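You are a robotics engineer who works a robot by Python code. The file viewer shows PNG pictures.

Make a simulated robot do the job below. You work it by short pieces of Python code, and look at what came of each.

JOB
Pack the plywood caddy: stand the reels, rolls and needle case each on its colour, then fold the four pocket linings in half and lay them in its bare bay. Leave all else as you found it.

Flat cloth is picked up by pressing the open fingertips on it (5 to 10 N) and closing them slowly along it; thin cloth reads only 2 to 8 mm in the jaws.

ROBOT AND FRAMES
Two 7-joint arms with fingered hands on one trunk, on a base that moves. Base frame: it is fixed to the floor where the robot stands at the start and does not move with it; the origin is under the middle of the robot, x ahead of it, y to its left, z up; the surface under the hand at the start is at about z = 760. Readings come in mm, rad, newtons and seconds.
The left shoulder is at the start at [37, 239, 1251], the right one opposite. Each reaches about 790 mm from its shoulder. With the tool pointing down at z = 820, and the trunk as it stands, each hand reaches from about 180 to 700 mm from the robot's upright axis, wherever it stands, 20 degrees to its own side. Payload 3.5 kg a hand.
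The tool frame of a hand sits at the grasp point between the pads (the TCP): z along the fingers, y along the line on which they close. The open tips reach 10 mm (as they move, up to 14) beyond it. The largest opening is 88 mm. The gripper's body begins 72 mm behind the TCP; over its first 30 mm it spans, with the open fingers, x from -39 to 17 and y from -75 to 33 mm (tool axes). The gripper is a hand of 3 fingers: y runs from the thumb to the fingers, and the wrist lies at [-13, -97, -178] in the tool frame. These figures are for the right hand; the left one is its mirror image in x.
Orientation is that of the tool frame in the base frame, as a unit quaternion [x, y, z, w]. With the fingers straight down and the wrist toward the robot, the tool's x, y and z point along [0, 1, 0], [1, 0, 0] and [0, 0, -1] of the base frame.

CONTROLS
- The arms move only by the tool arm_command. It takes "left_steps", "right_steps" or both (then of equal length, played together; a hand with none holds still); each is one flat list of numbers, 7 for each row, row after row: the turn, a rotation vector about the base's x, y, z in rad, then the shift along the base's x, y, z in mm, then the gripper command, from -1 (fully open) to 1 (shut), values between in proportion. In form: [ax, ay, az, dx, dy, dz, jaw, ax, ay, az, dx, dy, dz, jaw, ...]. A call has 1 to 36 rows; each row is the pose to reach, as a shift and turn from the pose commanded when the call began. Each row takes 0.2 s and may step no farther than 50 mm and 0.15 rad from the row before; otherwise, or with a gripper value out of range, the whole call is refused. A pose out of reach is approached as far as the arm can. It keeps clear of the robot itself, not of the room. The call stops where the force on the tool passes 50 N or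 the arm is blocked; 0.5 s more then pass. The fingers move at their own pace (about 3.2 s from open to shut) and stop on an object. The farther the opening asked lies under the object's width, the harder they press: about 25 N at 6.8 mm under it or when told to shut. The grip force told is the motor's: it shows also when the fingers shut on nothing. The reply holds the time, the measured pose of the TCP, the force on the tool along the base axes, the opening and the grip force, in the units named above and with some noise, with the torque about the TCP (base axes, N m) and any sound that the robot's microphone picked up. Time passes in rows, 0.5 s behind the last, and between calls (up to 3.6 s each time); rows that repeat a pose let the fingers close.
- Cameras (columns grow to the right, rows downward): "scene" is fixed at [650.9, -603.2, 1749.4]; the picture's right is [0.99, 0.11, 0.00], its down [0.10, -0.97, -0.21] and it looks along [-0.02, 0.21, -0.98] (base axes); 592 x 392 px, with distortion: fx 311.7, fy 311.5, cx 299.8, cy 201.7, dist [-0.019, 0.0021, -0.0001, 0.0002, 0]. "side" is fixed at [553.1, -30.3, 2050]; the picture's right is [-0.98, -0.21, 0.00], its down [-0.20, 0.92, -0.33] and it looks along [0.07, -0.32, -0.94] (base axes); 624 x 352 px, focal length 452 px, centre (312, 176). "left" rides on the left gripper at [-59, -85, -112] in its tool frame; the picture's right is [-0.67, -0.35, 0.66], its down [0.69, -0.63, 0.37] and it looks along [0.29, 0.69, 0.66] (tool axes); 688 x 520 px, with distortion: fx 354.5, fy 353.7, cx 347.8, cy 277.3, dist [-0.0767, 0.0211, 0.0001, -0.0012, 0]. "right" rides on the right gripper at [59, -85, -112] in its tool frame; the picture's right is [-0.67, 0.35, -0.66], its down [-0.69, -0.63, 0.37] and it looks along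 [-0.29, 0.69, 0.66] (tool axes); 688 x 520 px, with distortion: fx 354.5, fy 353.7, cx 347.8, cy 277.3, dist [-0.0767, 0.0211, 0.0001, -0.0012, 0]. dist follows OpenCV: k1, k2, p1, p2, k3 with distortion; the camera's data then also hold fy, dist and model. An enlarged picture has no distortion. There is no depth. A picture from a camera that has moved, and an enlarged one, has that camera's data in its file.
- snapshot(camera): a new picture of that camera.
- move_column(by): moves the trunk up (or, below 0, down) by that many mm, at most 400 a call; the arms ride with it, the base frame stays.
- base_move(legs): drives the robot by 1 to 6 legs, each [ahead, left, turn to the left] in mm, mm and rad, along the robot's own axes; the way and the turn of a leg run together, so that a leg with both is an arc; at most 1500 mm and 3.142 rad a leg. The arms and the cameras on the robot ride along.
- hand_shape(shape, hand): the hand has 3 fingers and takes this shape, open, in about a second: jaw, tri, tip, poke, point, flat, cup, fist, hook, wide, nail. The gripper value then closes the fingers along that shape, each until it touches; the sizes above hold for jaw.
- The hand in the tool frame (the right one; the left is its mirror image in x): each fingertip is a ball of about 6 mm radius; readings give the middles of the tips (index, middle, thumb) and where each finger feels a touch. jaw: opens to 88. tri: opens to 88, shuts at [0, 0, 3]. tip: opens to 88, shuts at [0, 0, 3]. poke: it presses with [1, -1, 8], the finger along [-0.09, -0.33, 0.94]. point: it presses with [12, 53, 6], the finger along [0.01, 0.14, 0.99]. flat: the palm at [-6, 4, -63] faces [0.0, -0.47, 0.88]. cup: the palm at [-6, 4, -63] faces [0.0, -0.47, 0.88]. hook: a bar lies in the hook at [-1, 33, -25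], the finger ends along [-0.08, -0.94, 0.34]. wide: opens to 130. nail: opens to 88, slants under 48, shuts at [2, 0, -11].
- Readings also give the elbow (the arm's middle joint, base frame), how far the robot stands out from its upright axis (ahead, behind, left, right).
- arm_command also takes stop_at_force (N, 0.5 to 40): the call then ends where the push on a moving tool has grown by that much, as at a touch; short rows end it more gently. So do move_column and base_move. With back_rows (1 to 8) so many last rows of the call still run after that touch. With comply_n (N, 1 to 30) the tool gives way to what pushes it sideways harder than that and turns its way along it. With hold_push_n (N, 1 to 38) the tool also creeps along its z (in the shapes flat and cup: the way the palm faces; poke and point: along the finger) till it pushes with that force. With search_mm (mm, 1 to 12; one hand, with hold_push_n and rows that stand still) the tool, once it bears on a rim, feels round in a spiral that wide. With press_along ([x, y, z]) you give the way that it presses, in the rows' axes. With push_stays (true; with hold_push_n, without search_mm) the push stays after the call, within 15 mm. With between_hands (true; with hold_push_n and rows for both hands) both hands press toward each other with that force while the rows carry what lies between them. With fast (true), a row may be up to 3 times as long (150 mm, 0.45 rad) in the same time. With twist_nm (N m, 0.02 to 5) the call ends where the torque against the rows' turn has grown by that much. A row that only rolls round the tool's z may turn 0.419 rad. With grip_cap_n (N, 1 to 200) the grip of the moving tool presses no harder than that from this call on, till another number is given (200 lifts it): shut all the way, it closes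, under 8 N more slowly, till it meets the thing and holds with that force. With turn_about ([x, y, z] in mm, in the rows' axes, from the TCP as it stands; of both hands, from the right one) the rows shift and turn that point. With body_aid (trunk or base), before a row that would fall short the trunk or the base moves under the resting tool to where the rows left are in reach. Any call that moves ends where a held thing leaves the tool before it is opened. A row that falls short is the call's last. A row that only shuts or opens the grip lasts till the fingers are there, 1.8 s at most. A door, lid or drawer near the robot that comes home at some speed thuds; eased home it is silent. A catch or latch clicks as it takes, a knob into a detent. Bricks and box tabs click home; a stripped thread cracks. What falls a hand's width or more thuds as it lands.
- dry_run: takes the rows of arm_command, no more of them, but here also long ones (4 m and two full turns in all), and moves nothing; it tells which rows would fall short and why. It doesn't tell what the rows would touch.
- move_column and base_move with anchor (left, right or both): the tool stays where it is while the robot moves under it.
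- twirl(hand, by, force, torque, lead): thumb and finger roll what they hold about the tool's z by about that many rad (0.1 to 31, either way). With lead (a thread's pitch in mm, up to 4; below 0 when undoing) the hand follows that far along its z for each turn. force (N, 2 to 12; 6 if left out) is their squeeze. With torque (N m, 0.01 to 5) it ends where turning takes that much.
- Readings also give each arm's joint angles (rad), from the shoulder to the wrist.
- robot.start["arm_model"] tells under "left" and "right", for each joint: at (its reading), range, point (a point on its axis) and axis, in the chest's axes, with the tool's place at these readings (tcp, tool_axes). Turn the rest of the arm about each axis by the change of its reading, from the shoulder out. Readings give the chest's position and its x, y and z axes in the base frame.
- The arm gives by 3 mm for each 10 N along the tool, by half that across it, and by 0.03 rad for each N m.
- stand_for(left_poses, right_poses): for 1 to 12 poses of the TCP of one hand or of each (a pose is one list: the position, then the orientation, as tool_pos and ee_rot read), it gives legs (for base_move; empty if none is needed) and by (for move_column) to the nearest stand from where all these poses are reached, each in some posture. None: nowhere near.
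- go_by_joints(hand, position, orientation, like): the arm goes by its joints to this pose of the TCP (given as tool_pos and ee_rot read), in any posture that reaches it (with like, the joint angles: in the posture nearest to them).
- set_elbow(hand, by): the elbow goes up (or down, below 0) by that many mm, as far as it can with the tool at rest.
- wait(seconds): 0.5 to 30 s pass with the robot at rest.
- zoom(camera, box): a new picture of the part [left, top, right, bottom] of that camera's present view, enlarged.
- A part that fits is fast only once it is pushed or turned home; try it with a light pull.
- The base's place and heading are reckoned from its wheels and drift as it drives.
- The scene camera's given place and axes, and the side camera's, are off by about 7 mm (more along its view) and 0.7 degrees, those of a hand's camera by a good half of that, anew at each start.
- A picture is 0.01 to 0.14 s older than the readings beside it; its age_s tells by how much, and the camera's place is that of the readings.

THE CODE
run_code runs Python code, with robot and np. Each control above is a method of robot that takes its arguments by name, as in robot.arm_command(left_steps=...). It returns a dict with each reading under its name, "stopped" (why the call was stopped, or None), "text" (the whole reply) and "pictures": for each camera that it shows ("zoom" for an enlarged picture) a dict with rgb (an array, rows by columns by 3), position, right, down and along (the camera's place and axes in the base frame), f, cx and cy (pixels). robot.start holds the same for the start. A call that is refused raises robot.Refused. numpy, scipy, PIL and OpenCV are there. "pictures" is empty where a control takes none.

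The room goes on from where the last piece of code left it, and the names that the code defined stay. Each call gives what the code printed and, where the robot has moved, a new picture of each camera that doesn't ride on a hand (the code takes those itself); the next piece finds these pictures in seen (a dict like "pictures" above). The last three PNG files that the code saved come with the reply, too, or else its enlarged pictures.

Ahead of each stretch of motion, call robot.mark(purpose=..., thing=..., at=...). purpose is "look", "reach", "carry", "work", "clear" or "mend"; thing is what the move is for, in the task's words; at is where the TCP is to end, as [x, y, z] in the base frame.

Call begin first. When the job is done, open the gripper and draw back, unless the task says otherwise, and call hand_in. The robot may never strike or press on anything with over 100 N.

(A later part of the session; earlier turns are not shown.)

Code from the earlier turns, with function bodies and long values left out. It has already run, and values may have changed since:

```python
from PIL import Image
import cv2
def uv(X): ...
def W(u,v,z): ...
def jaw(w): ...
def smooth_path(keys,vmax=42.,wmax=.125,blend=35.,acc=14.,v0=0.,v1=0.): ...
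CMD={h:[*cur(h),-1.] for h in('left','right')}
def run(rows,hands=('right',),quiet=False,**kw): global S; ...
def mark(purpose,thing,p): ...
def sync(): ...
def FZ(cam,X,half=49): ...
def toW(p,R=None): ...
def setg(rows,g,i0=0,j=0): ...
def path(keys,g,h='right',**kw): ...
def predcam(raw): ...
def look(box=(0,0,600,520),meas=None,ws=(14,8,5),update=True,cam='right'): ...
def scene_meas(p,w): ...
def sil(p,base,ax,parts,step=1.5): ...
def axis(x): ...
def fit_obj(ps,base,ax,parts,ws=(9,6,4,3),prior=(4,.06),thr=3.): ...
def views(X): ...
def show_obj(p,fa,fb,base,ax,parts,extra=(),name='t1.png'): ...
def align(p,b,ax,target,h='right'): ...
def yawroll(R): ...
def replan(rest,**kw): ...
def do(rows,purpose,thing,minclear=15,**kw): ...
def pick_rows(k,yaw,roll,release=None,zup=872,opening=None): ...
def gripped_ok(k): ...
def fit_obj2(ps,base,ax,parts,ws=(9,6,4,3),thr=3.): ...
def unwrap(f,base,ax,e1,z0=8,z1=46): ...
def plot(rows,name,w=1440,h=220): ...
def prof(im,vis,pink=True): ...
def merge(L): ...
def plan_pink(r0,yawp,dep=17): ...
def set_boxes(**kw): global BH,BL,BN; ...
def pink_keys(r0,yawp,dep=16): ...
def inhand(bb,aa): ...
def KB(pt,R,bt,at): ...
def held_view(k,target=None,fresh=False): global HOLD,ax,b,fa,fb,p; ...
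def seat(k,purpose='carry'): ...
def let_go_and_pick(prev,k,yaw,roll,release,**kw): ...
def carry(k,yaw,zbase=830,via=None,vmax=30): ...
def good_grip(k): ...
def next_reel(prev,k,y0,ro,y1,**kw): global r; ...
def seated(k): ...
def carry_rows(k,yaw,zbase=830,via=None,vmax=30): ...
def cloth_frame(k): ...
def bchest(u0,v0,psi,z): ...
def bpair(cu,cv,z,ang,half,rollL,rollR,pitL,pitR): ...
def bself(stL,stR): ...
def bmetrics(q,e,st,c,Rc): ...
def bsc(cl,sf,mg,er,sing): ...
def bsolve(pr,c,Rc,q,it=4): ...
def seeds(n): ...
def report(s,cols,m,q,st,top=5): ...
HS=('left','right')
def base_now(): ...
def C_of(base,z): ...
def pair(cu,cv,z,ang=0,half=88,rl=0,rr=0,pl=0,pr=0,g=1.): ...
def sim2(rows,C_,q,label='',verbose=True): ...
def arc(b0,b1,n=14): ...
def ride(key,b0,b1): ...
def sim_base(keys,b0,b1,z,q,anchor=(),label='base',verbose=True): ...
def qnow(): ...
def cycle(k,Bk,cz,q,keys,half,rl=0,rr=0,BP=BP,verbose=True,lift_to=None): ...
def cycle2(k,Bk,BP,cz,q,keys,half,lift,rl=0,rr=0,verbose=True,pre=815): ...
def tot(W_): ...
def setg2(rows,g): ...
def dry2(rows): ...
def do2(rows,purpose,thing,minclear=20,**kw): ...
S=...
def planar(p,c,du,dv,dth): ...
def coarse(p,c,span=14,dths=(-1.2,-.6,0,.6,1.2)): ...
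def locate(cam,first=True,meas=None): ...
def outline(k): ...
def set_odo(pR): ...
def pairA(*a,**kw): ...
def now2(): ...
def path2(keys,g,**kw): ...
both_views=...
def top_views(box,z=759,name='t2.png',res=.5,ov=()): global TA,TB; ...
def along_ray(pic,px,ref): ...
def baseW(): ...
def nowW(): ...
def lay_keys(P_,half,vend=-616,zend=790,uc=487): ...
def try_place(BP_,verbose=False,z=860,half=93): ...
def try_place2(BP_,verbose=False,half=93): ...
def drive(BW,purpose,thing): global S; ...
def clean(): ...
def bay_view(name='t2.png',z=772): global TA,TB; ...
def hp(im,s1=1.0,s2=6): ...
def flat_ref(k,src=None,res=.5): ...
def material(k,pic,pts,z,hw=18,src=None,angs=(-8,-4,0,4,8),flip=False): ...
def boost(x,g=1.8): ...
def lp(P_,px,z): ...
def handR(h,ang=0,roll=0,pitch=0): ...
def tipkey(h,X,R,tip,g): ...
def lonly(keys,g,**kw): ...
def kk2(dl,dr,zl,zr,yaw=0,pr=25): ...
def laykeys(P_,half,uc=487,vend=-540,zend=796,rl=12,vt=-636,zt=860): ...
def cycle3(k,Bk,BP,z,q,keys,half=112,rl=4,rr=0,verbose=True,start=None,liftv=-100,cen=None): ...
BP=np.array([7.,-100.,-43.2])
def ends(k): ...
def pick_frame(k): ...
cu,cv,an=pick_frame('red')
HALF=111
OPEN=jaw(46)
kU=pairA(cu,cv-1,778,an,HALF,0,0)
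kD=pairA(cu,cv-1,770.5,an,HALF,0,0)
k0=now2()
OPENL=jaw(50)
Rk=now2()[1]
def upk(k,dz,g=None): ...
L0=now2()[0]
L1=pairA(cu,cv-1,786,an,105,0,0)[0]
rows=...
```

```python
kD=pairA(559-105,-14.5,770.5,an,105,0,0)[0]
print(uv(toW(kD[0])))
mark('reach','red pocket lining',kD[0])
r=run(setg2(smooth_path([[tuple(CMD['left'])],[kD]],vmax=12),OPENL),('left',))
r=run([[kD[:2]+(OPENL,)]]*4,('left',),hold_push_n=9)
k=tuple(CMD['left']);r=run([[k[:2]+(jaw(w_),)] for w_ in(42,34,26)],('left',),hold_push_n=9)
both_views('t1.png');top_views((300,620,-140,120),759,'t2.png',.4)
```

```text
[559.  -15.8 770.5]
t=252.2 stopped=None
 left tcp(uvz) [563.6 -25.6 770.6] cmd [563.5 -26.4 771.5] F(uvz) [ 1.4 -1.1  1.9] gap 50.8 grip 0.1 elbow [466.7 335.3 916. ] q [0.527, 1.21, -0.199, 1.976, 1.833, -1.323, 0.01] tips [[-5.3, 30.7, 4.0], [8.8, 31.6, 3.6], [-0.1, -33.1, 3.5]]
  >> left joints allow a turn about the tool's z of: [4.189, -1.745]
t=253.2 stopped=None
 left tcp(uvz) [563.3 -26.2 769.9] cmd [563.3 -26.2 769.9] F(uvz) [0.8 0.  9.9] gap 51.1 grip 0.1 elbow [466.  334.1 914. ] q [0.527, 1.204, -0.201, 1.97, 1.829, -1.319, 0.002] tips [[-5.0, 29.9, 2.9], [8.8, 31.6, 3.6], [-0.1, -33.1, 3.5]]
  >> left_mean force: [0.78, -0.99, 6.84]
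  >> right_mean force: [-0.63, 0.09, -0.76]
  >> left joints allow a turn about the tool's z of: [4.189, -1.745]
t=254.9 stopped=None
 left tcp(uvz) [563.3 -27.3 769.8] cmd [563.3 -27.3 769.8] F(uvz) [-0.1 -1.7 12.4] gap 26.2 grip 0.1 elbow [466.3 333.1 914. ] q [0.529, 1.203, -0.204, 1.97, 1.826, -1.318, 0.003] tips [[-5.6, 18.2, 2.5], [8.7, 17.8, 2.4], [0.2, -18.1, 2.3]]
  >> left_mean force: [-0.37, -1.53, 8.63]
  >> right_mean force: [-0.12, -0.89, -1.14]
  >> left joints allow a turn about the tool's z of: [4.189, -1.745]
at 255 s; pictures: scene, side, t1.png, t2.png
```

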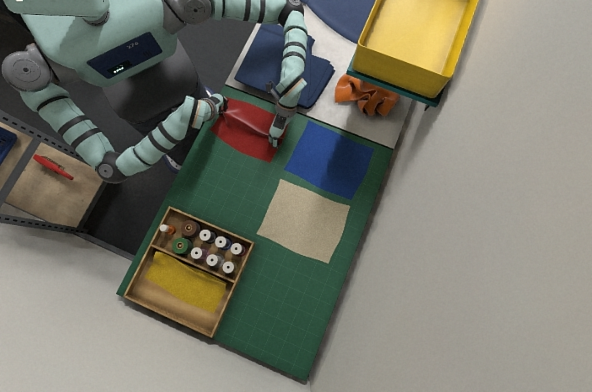

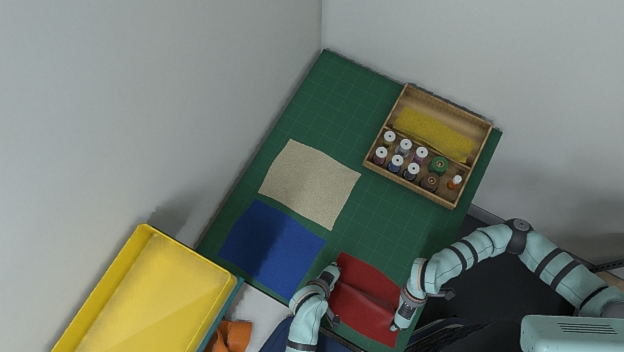

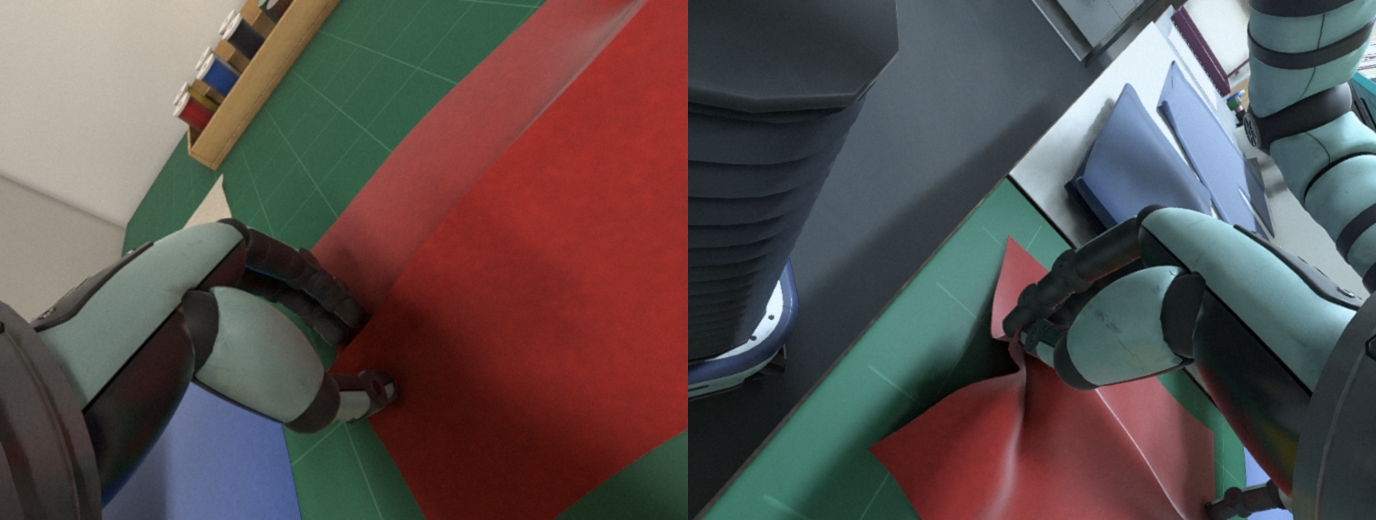

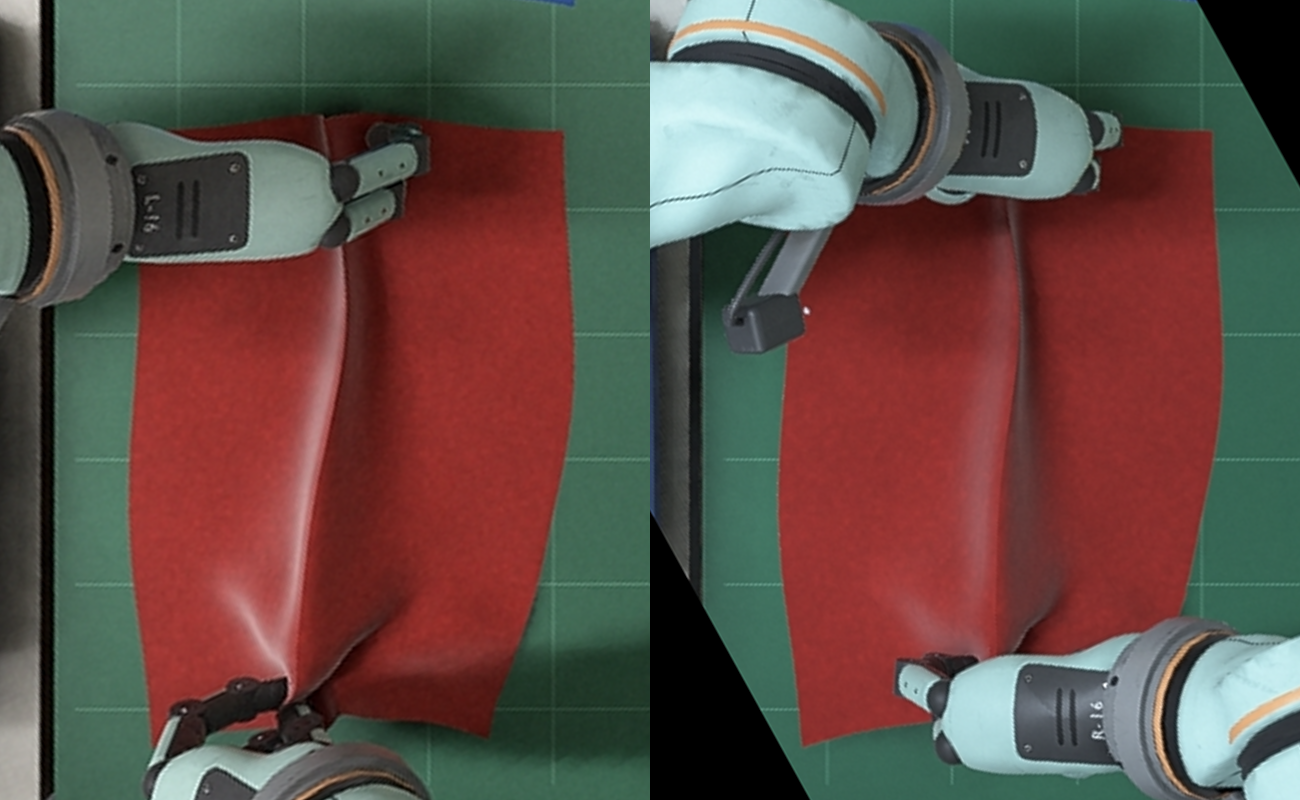

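```python
k=upk(tuple(CMD['left']),5.)
mark('reach','red pocket lining',k[0]);r=run([[k],[k[:2]+(1.,)],[k[:2]+(1.,)]],('left',))
both_views('t1.png');top_views((300,620,-140,120),759,'t2.png',.4)
```

```text
t=257.4 stopped=None
 left tcp(uvz) [563.5 -25.8 770.6] cmd [563.3 -27.3 774.8] F(uvz) [0.1 0.9 2.5] gap 0.0 grip 25.3 elbow [466.9 334.3 916. ] q [0.531, 1.211, -0.202, 1.974, 1.833, -1.321, 0.01] tips [[-6.1, 3.3, 4.2], [9.0, 7.9, 1.2], [2.3, -1.7, 3.3]]
  >> left_mean force: [-0.07, 0.54, 2.49]
  >> right_mean force: [1.12, -1.46, -0.93]
  >> left joints allow a turn about the tool's z of: [4.189, -1.745]
at 257 s; pictures: scene, side, t1.png, t2.png
```

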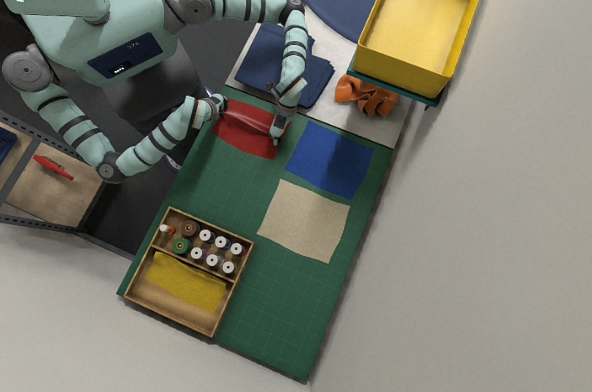

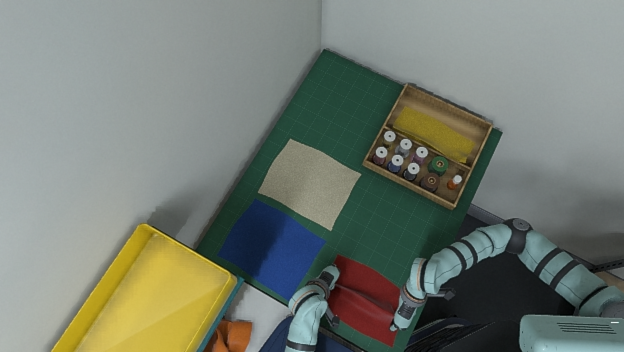

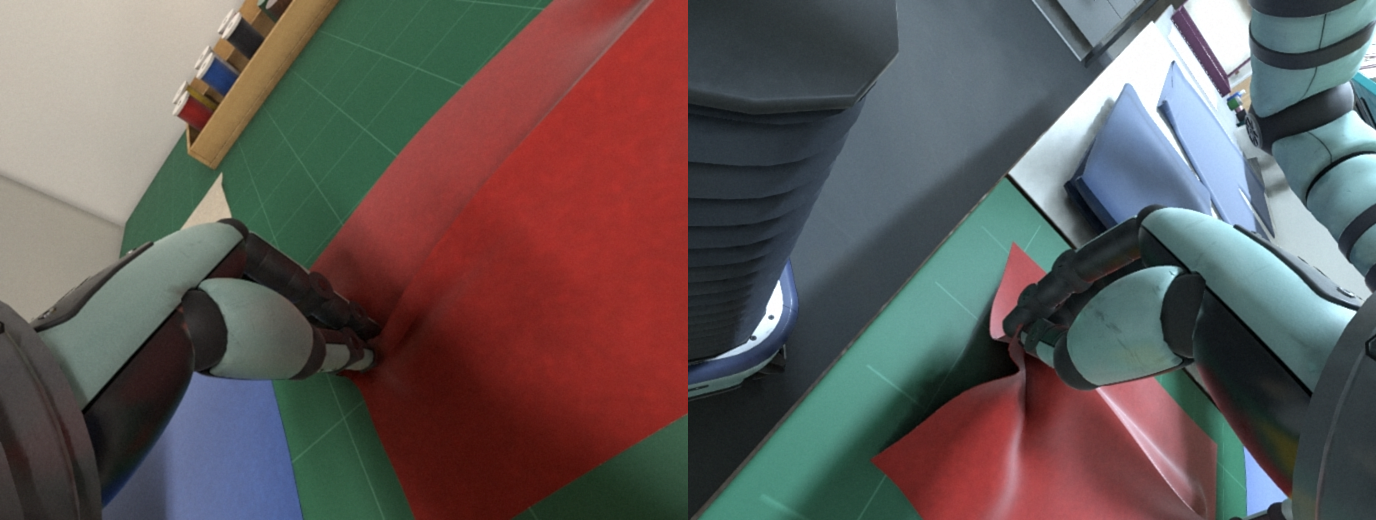

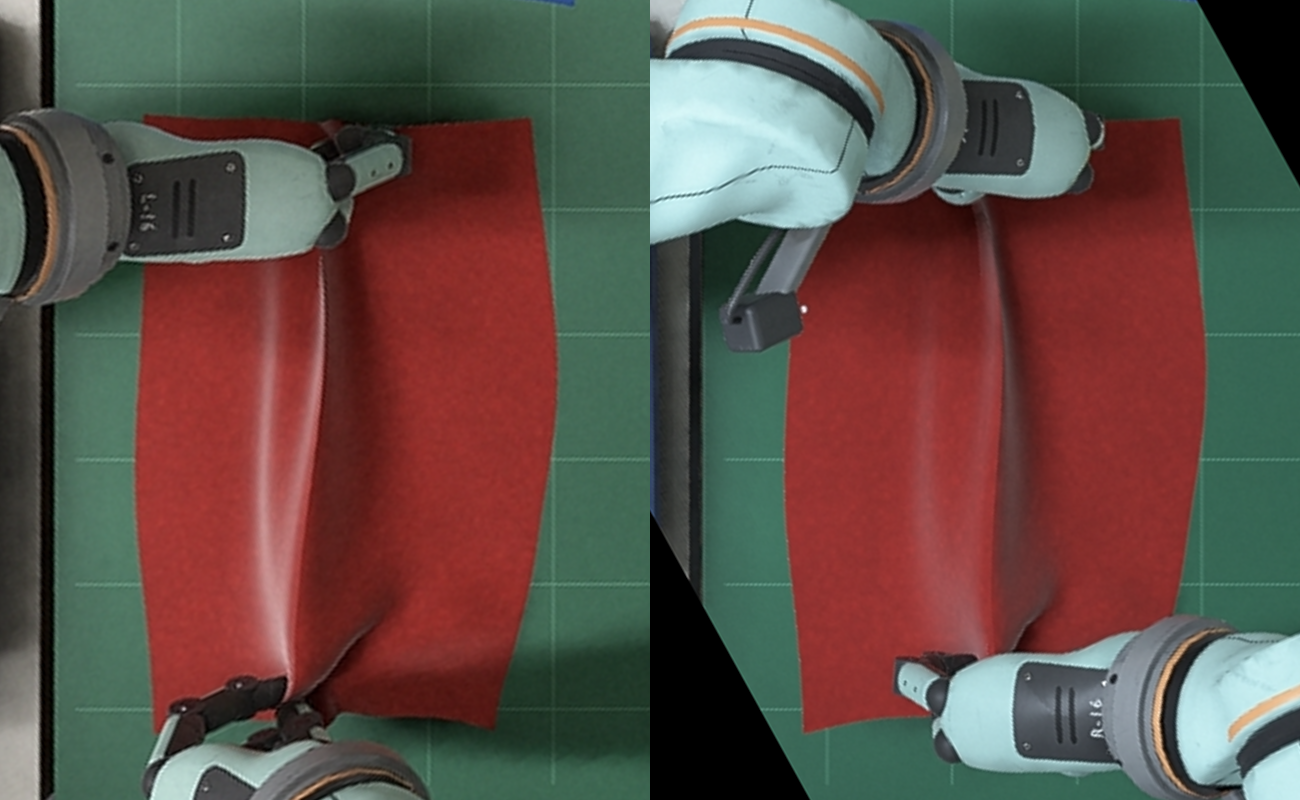

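```python
sync();print([uv(k[0]).round(1) for k in nowW()])
HALF=108.5
rows=path2([pairA(453,-17,815,0,107,2,0,0,0),pairA(455,-25,865,0,HALF,4,0,0,2),pairA(467,-115,935,0,HALF,4,0,2,8)],1.,vmax=30,blend=25,acc=10)
r=do2(rows,'carry','red pocket lining')
both_views('t1.png');top_views((300,620,-240,20),880,'t2.png',.4)
```

```text
[array([558.9, -15.2, 769.6]), array([347.8, -15.6, 791.2])]
carry    n10 cl 52 self 111 mg 0.45 er 0.0 sg 0.53 v 0.13 L [1.21, 1.17, -0.44, 1.83, 1.98, -1.6, 0.36] [533. 232. 987.] R [1.75, 0.47, -0.91, 1.7, 2.41, -1.83, -0.02] [ 185. -387. 1026.]
t=259.9 stopped=None
 left tcp(uvz) [ 578.2 -125.7  935.8] cmd [ 577.9 -126.   936. ] F(uvz) [-1.9  0.4 -0.4] gap 0.0 grip 24.7 elbow [528.3 233.7 990. ] q [1.196, 1.183, -0.422, 1.841, 1.988, -1.606, 0.361] tips [[-6.1, 3.3, 4.2], [9.0, 7.9, 1.2], [2.3, -1.7, 3.3]]
 right tcp(uvz) [ 361.  -121.4  935.7] cmd [ 361.  -121.4  936. ] F(uvz) [ 0.8  1.4 -1. ] gap 4.9 grip 24.5 elbow [ 181.2 -387.4 1026. ] q [1.758, 0.459, -0.908, 1.705, 2.407, -1.822, -0.01] tips [[6.3, 4.7, 1.8], [-10.5, 13.1, 2.7], [-2.3, 5.0, -1.5]]
  >> left joints allow a turn about the tool's z of: [1.222, -1.92]
  >> right joints allow a turn about the tool's z of: [2.793, -0.524]
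at 261 s; pictures: scene, side, t1.png, t2.png
```

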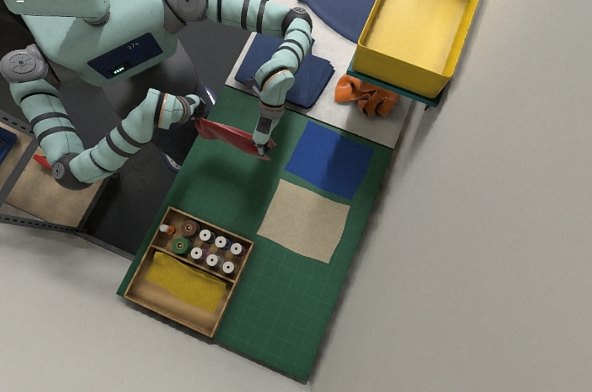

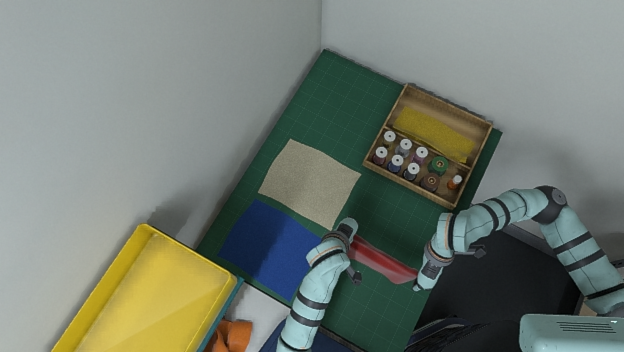

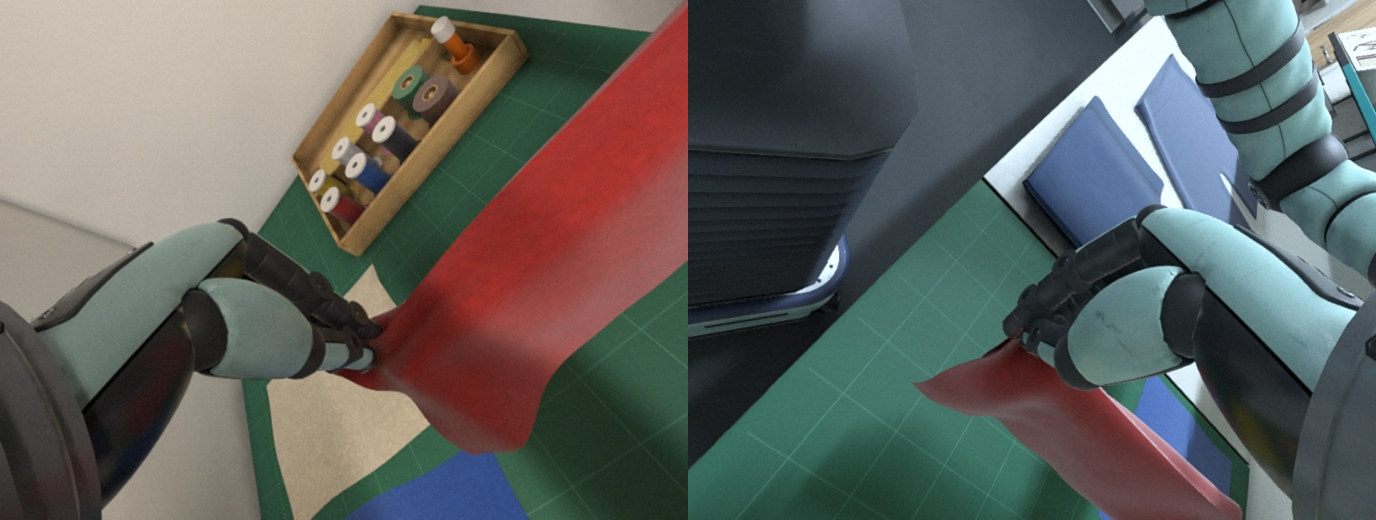

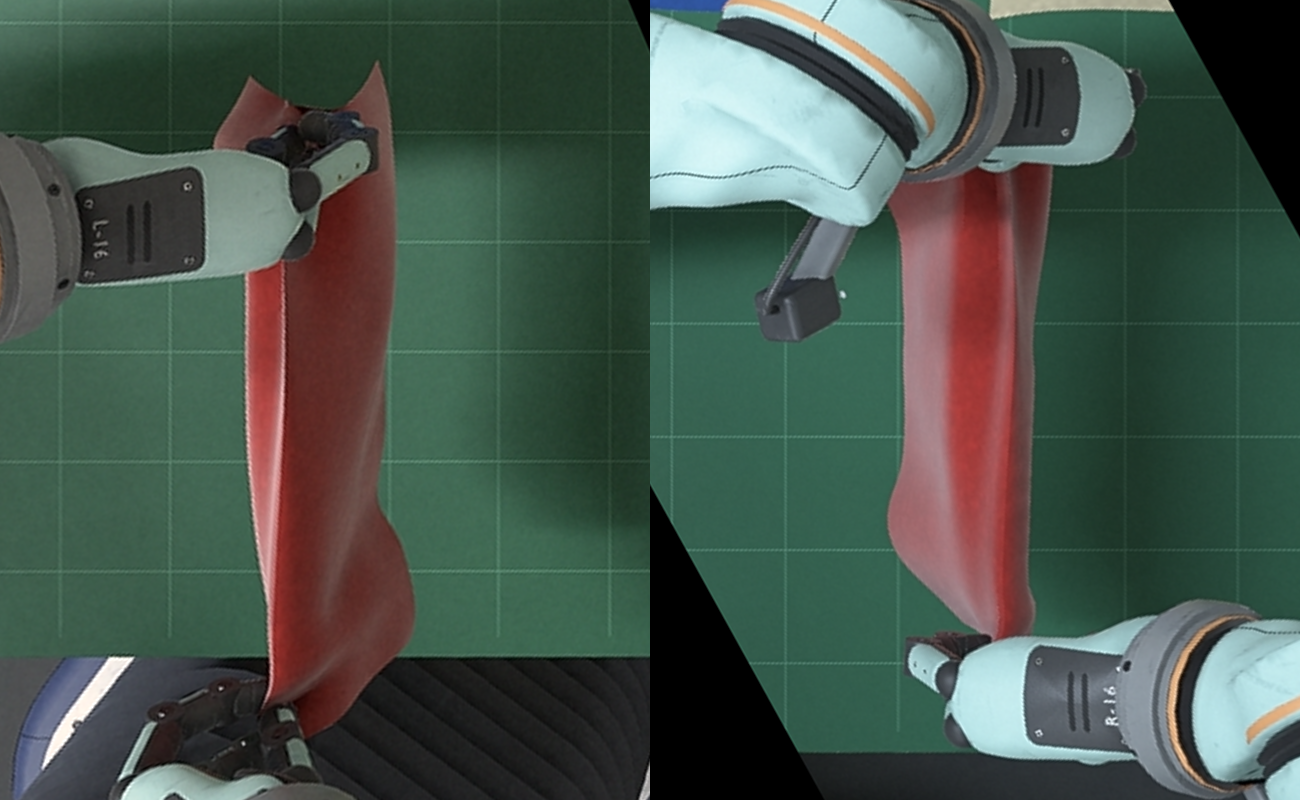

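```python
keys,q,w=sim_base(nowW(),baseW(),BP,1031,qnow())
drive(BP,'carry','red pocket lining')
pR=locate('right');pR=locate('right');print(S['left_finger_gap'],S['right_finger_gap'])
both_views('t1.png')
```

```text
base     n14 cl 72 self 111 mg 0.45 er 0.0 sg 0.70 v 0.01 L [1.2, 1.17, -0.43, 1.83, 1.98, -1.6, 0.36] [556.  25. 986.] R [1.75, 0.46, -0.91, 1.7, 2.41, -1.83, -0.02] [ 157. -563. 1025.]
         max u of base centre 7 hands [ 571. -335.  935.] [ 355. -313.  935.]
None [] [  7.2 -98.8 -44.6]
 n 644 med 0.13 sd [0.2, 0.2, 0.11]
  right offset [ 2.9  5.  -1.2] rot [-0.06, 0.01, 1.41]
 n 643 med 0.08 sd [0.21, 0.21, 0.1]
  right offset [ 2.7  6.  -0.9] rot [-0.15, -0.05, 1.4]
0.0 4.5
at 271 s; pictures: scene, side, t1.png
```

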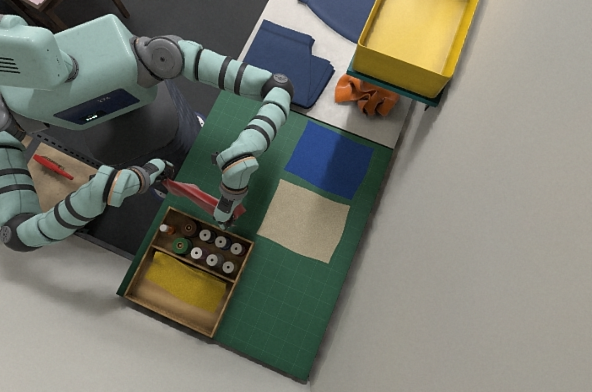

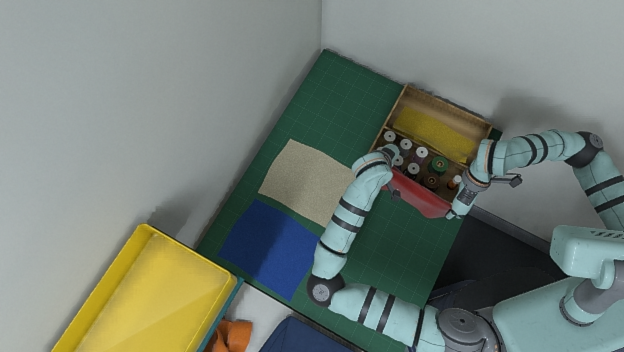

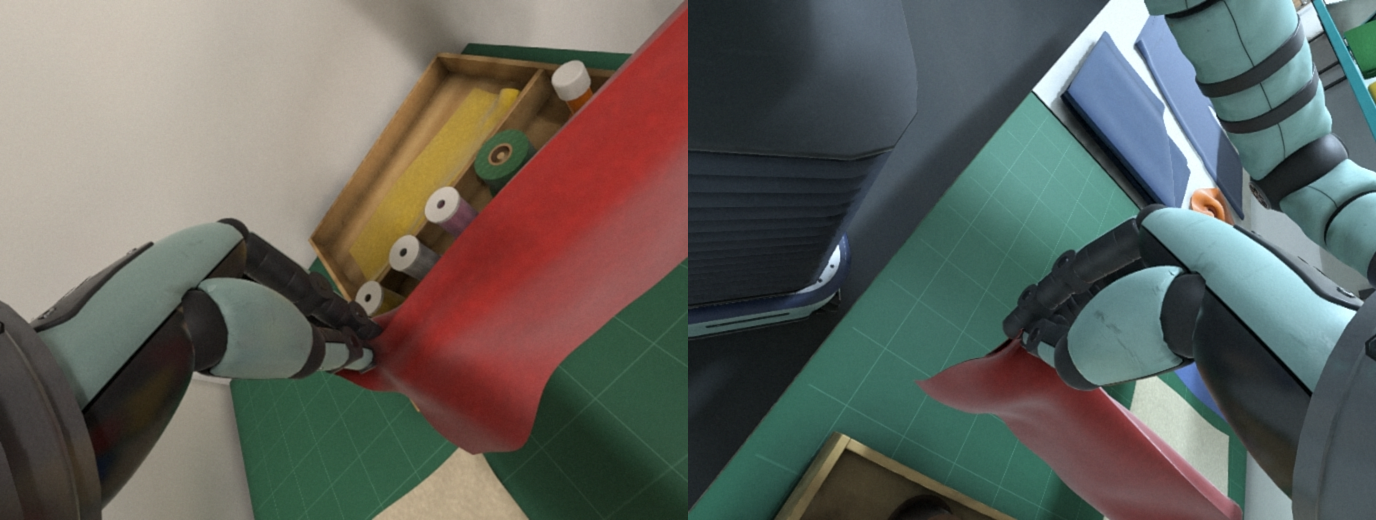

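```python
set_odo(pR);print(baseW());HALF=109
keys=[pairA(486,-480,935,0,HALF,6,0,8,22),pairA(486,-590,925,1,HALF,8,0,20,38),pairA(486,-630,880,1,HALF,10,0,27,42)]
rows=path2(keys,1.,vmax=34,blend=30,acc=8)
r=do2(rows,'carry','red pocket lining')
both_views('t1.png');bay_view('t2.png',z=790)
```

```text
[   4.3 -101.8  -43.2]
carry    n14 cl 32 self 95 mg 0.31 er 0.0 sg 0.71 v 0.13 L [1.47, 0.41, -0.56, 0.92, 1.19, -0.81, -0.08] [ 482. -204.  942.] R [1.67, 0.66, -0.94, 1.27, 2.14, -2.29, -0.61] [  99. -603. 1016.]
t=278.3 stopped=None
 left tcp(uvz) [ 583.8 -642.1  880.5] cmd [ 583.9 -640.3  880.9] F(uvz) [-2.3  0.5 -0.4] gap 0.0 grip 24.9 elbow [ 479.5 -201.4  946. ] q [1.471, 0.421, -0.572, 0.937, 1.194, -0.81, -0.066] tips [[-6.1, 3.3, 4.2], [9.0, 7.9, 1.2], [2.3, -1.7, 3.3]]
 right tcp(uvz) [ 365.6 -639.8  880.9] cmd [ 365.9 -638.4  880.9] F(uvz) [ 1.7 -0.5  0.8] gap 4.5 grip 24.7 elbow [  94.  -602.3 1020. ] q [1.677, 0.658, -0.955, 1.267, 2.155, -2.29, -0.604] tips [[6.1, 2.3, 2.6], [-9.3, 14.3, 3.6], [-3.7, 6.9, -2.7]]
  >> left joints allow a turn about the tool's z of: [0.524, -1.571]
  >> right joints allow a turn about the tool's z of: [4.014, -3.142]
at 280 s; pictures: scene, side, t1.png, t2.png
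```

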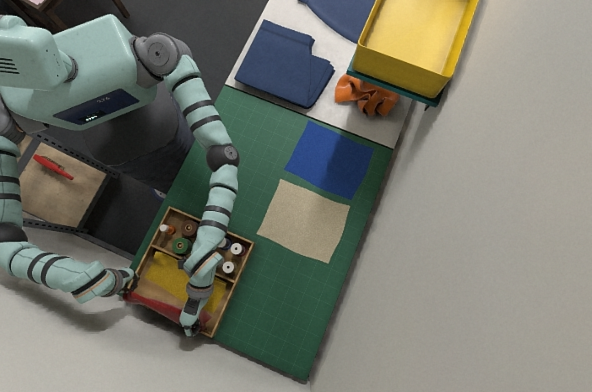

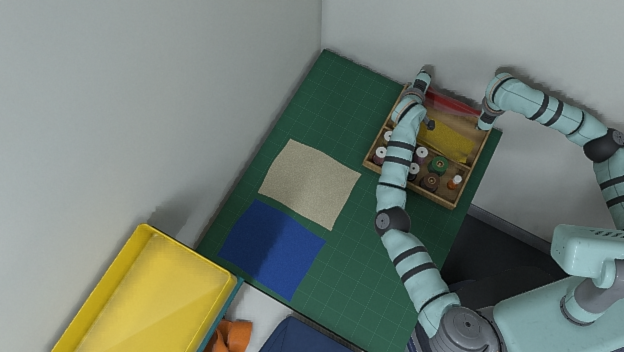

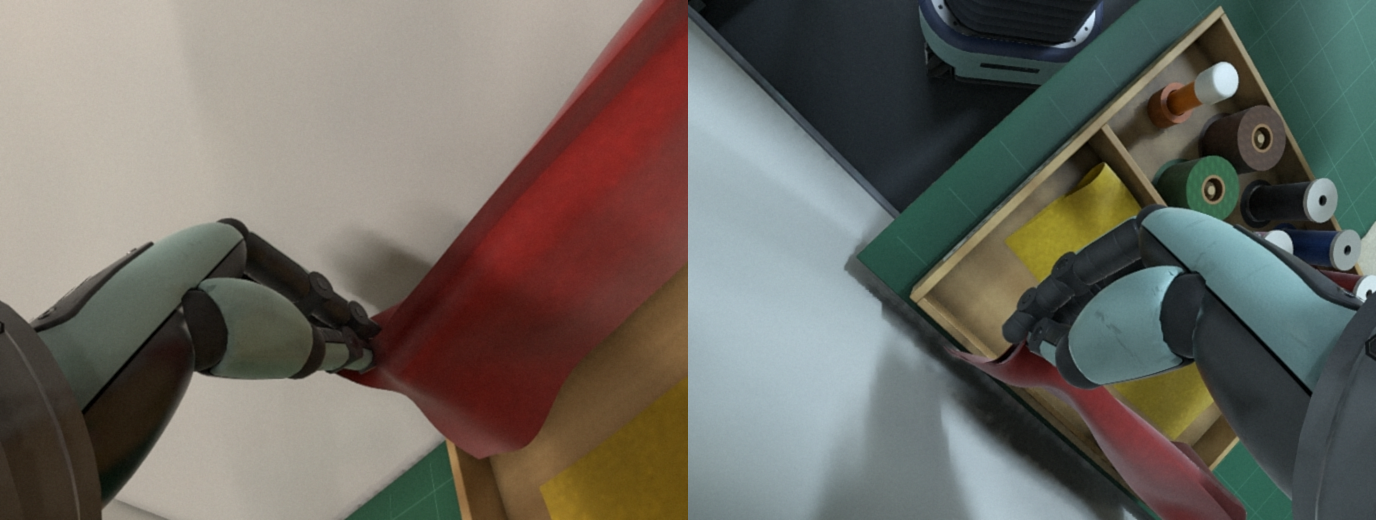

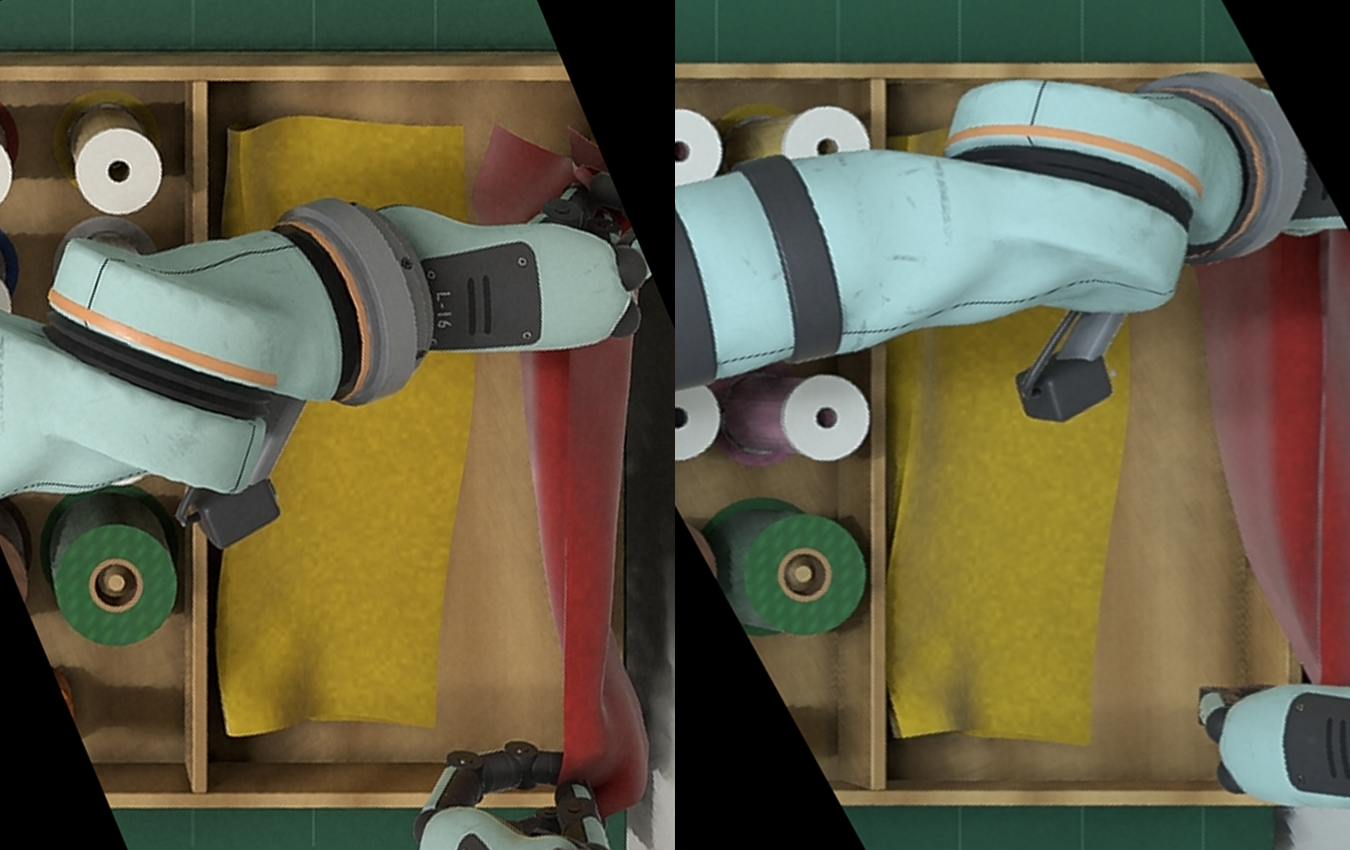

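```python
a=robot.zoom(camera='left',box=[320,200,688,500])['pictures']['zoom'];b_=robot.zoom(camera='right',box=[230,270,580,520])['pictures']['zoom']
Image.fromarray(boost(a['rgb'],1.7)).resize((1200,900),Image.LANCZOS).save('t1.png');Image.fromarray(boost(b_['rgb'],1.5)).resize((1200,900),Image.LANCZOS).save('t2.png')
c=W(480,-640,820);TA=FZ('scene',c,60);TB=FZ('side',c,66)
Image.fromarray(np.hstack([cv2.resize(boost(TA['rgb'],1.4),(900,900*TA['rgb'].shape[0]//TA['rgb'].shape[1]))[:500],cv2.resize(boost(TB['rgb'],1.3),(900,900*TB['rgb'].shape[0]//TB['rgb'].shape[1]))[:500]])).save('t3.png')
ZL,ZR=predcam(a),predcam(b_)
```

```text
at 286 s; pictures: t1.png, t2.png, t3.png
```

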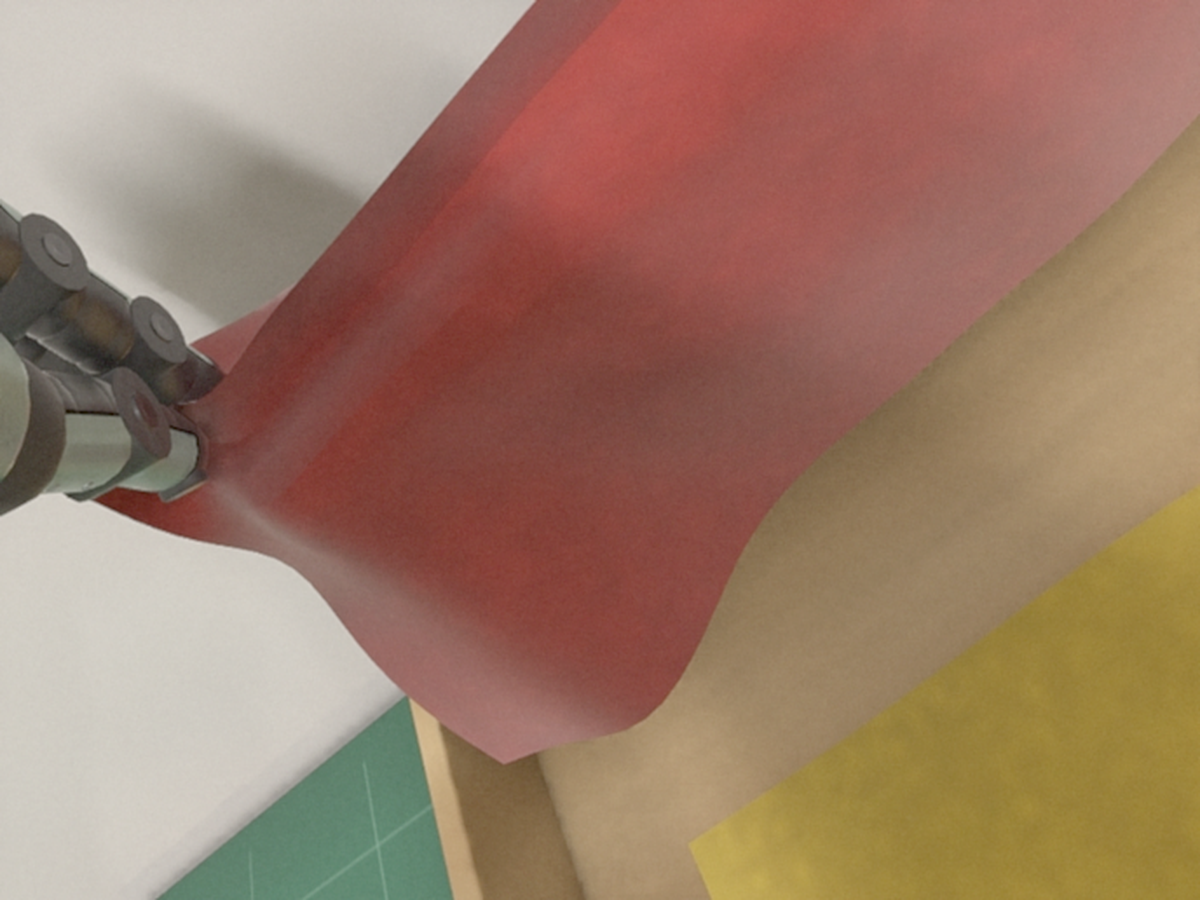

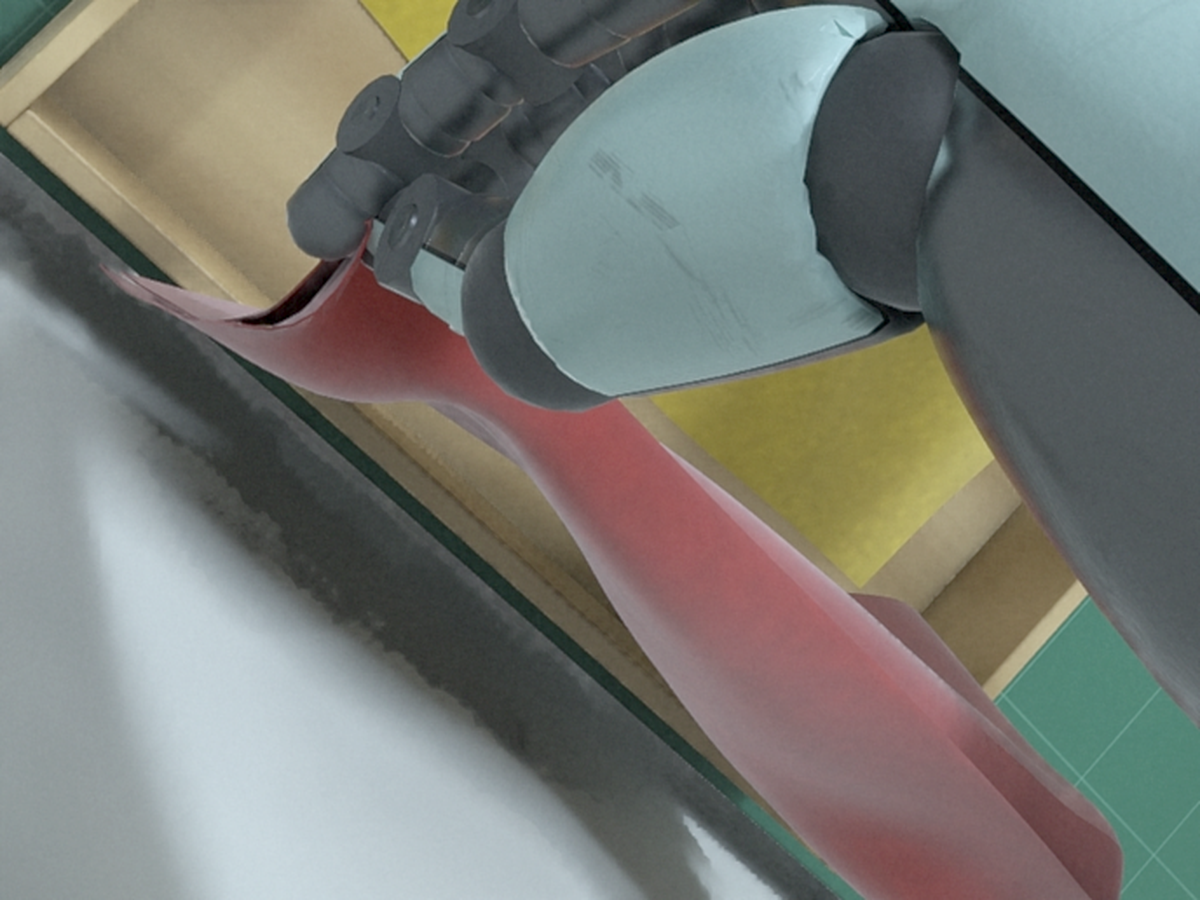

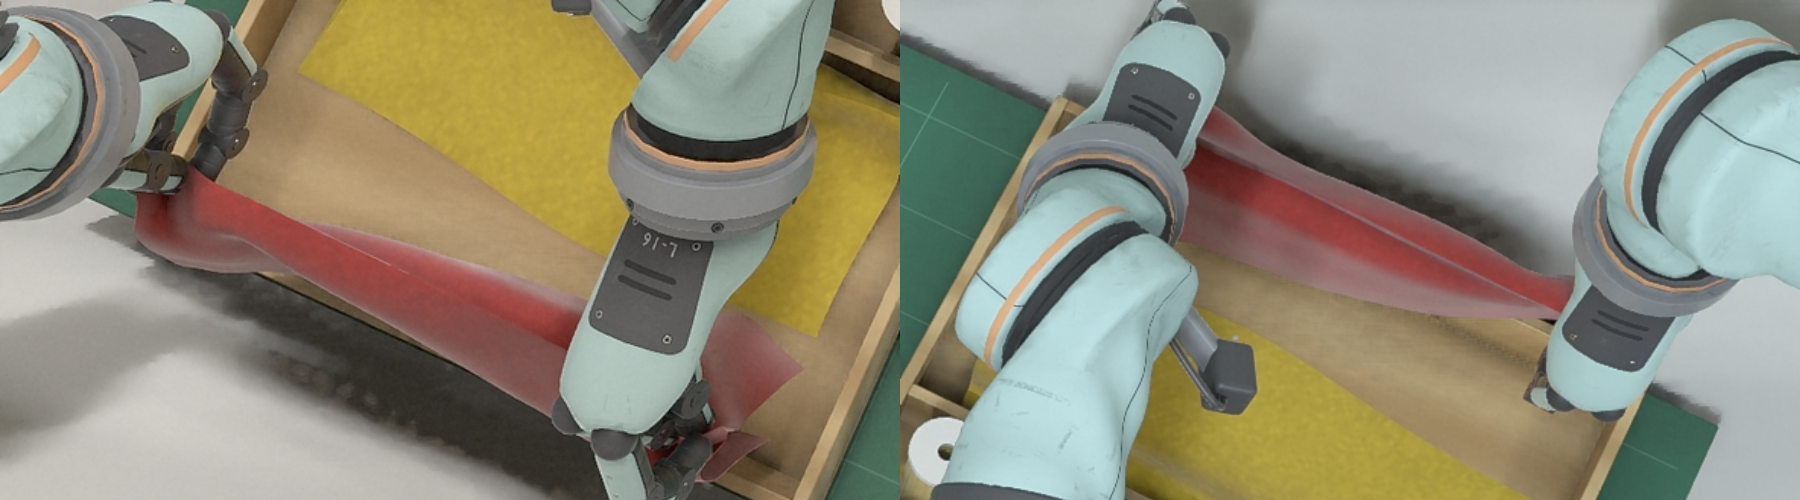

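```python
keys=[pairA(486,-628,868,-4,HALF,10,0,30,39),pairA(486,-628,848,-4,HALF,10,0,30,39),pairA(486,-614,834,-3,HALF,10,0,26,36),pairA(486,-578,809,-1,HALF,10,0,15,28),pairA(486,-542,796,1,HALF,10,0,4,19)]
rows=path2(keys,1.,vmax=14,blend=12,acc=8)
r=do2(rows,'work','red pocket lining')
both_views('t1.png');bay_view('t2.png',z=775)
```

```text
work     n12 cl 32 self 95 mg 0.50 er 0.0 sg 1.22 v 0.20 L [1.38, 0.54, -0.69, 1.11, 1.3, -1.21, 0.14] [ 505. -166.  927.] R [1.47, 0.57, -0.87, 1.28, 2.23, -2.12, -0.66] [  97. -592.  953.]
t=288.8 stopped=None
 left tcp(uvz) [ 585.4 -553.5  796.7] cmd [ 586.2 -552.3  796.9] F(uvz) [-2.  -1.6 -0.1] gap 0.0 grip 24.6 elbow [ 500.4 -162.8  927. ] q [1.372, 0.539, -0.67, 1.121, 1.286, -1.222, 0.145] tips [[-6.6, 3.5, 4.2], [8.0, 8.4, 1.8], [2.3, 0.2, 2.4]]
 right tcp(uvz) [ 367.8 -551.8  796.6] cmd [ 368.2 -550.4  796.9] F(uvz) [ 1.8 -0.4  0.6] gap 4.5 grip 24.8 elbow [  91.8 -591.4  956. ] q [1.482, 0.571, -0.876, 1.286, 2.236, -2.108, -0.656] tips [[6.1, 1.8, 0.9], [-9.3, 14.3, 3.6], [-3.7, 6.9, -2.7]]
  >> left joints allow a turn about the tool's z of: [0.698, -1.571]
  >> right joints allow a turn about the tool's z of: [3.491, -3.142]
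at 290 s; pictures: scene, side, t1.png, t2.png
```

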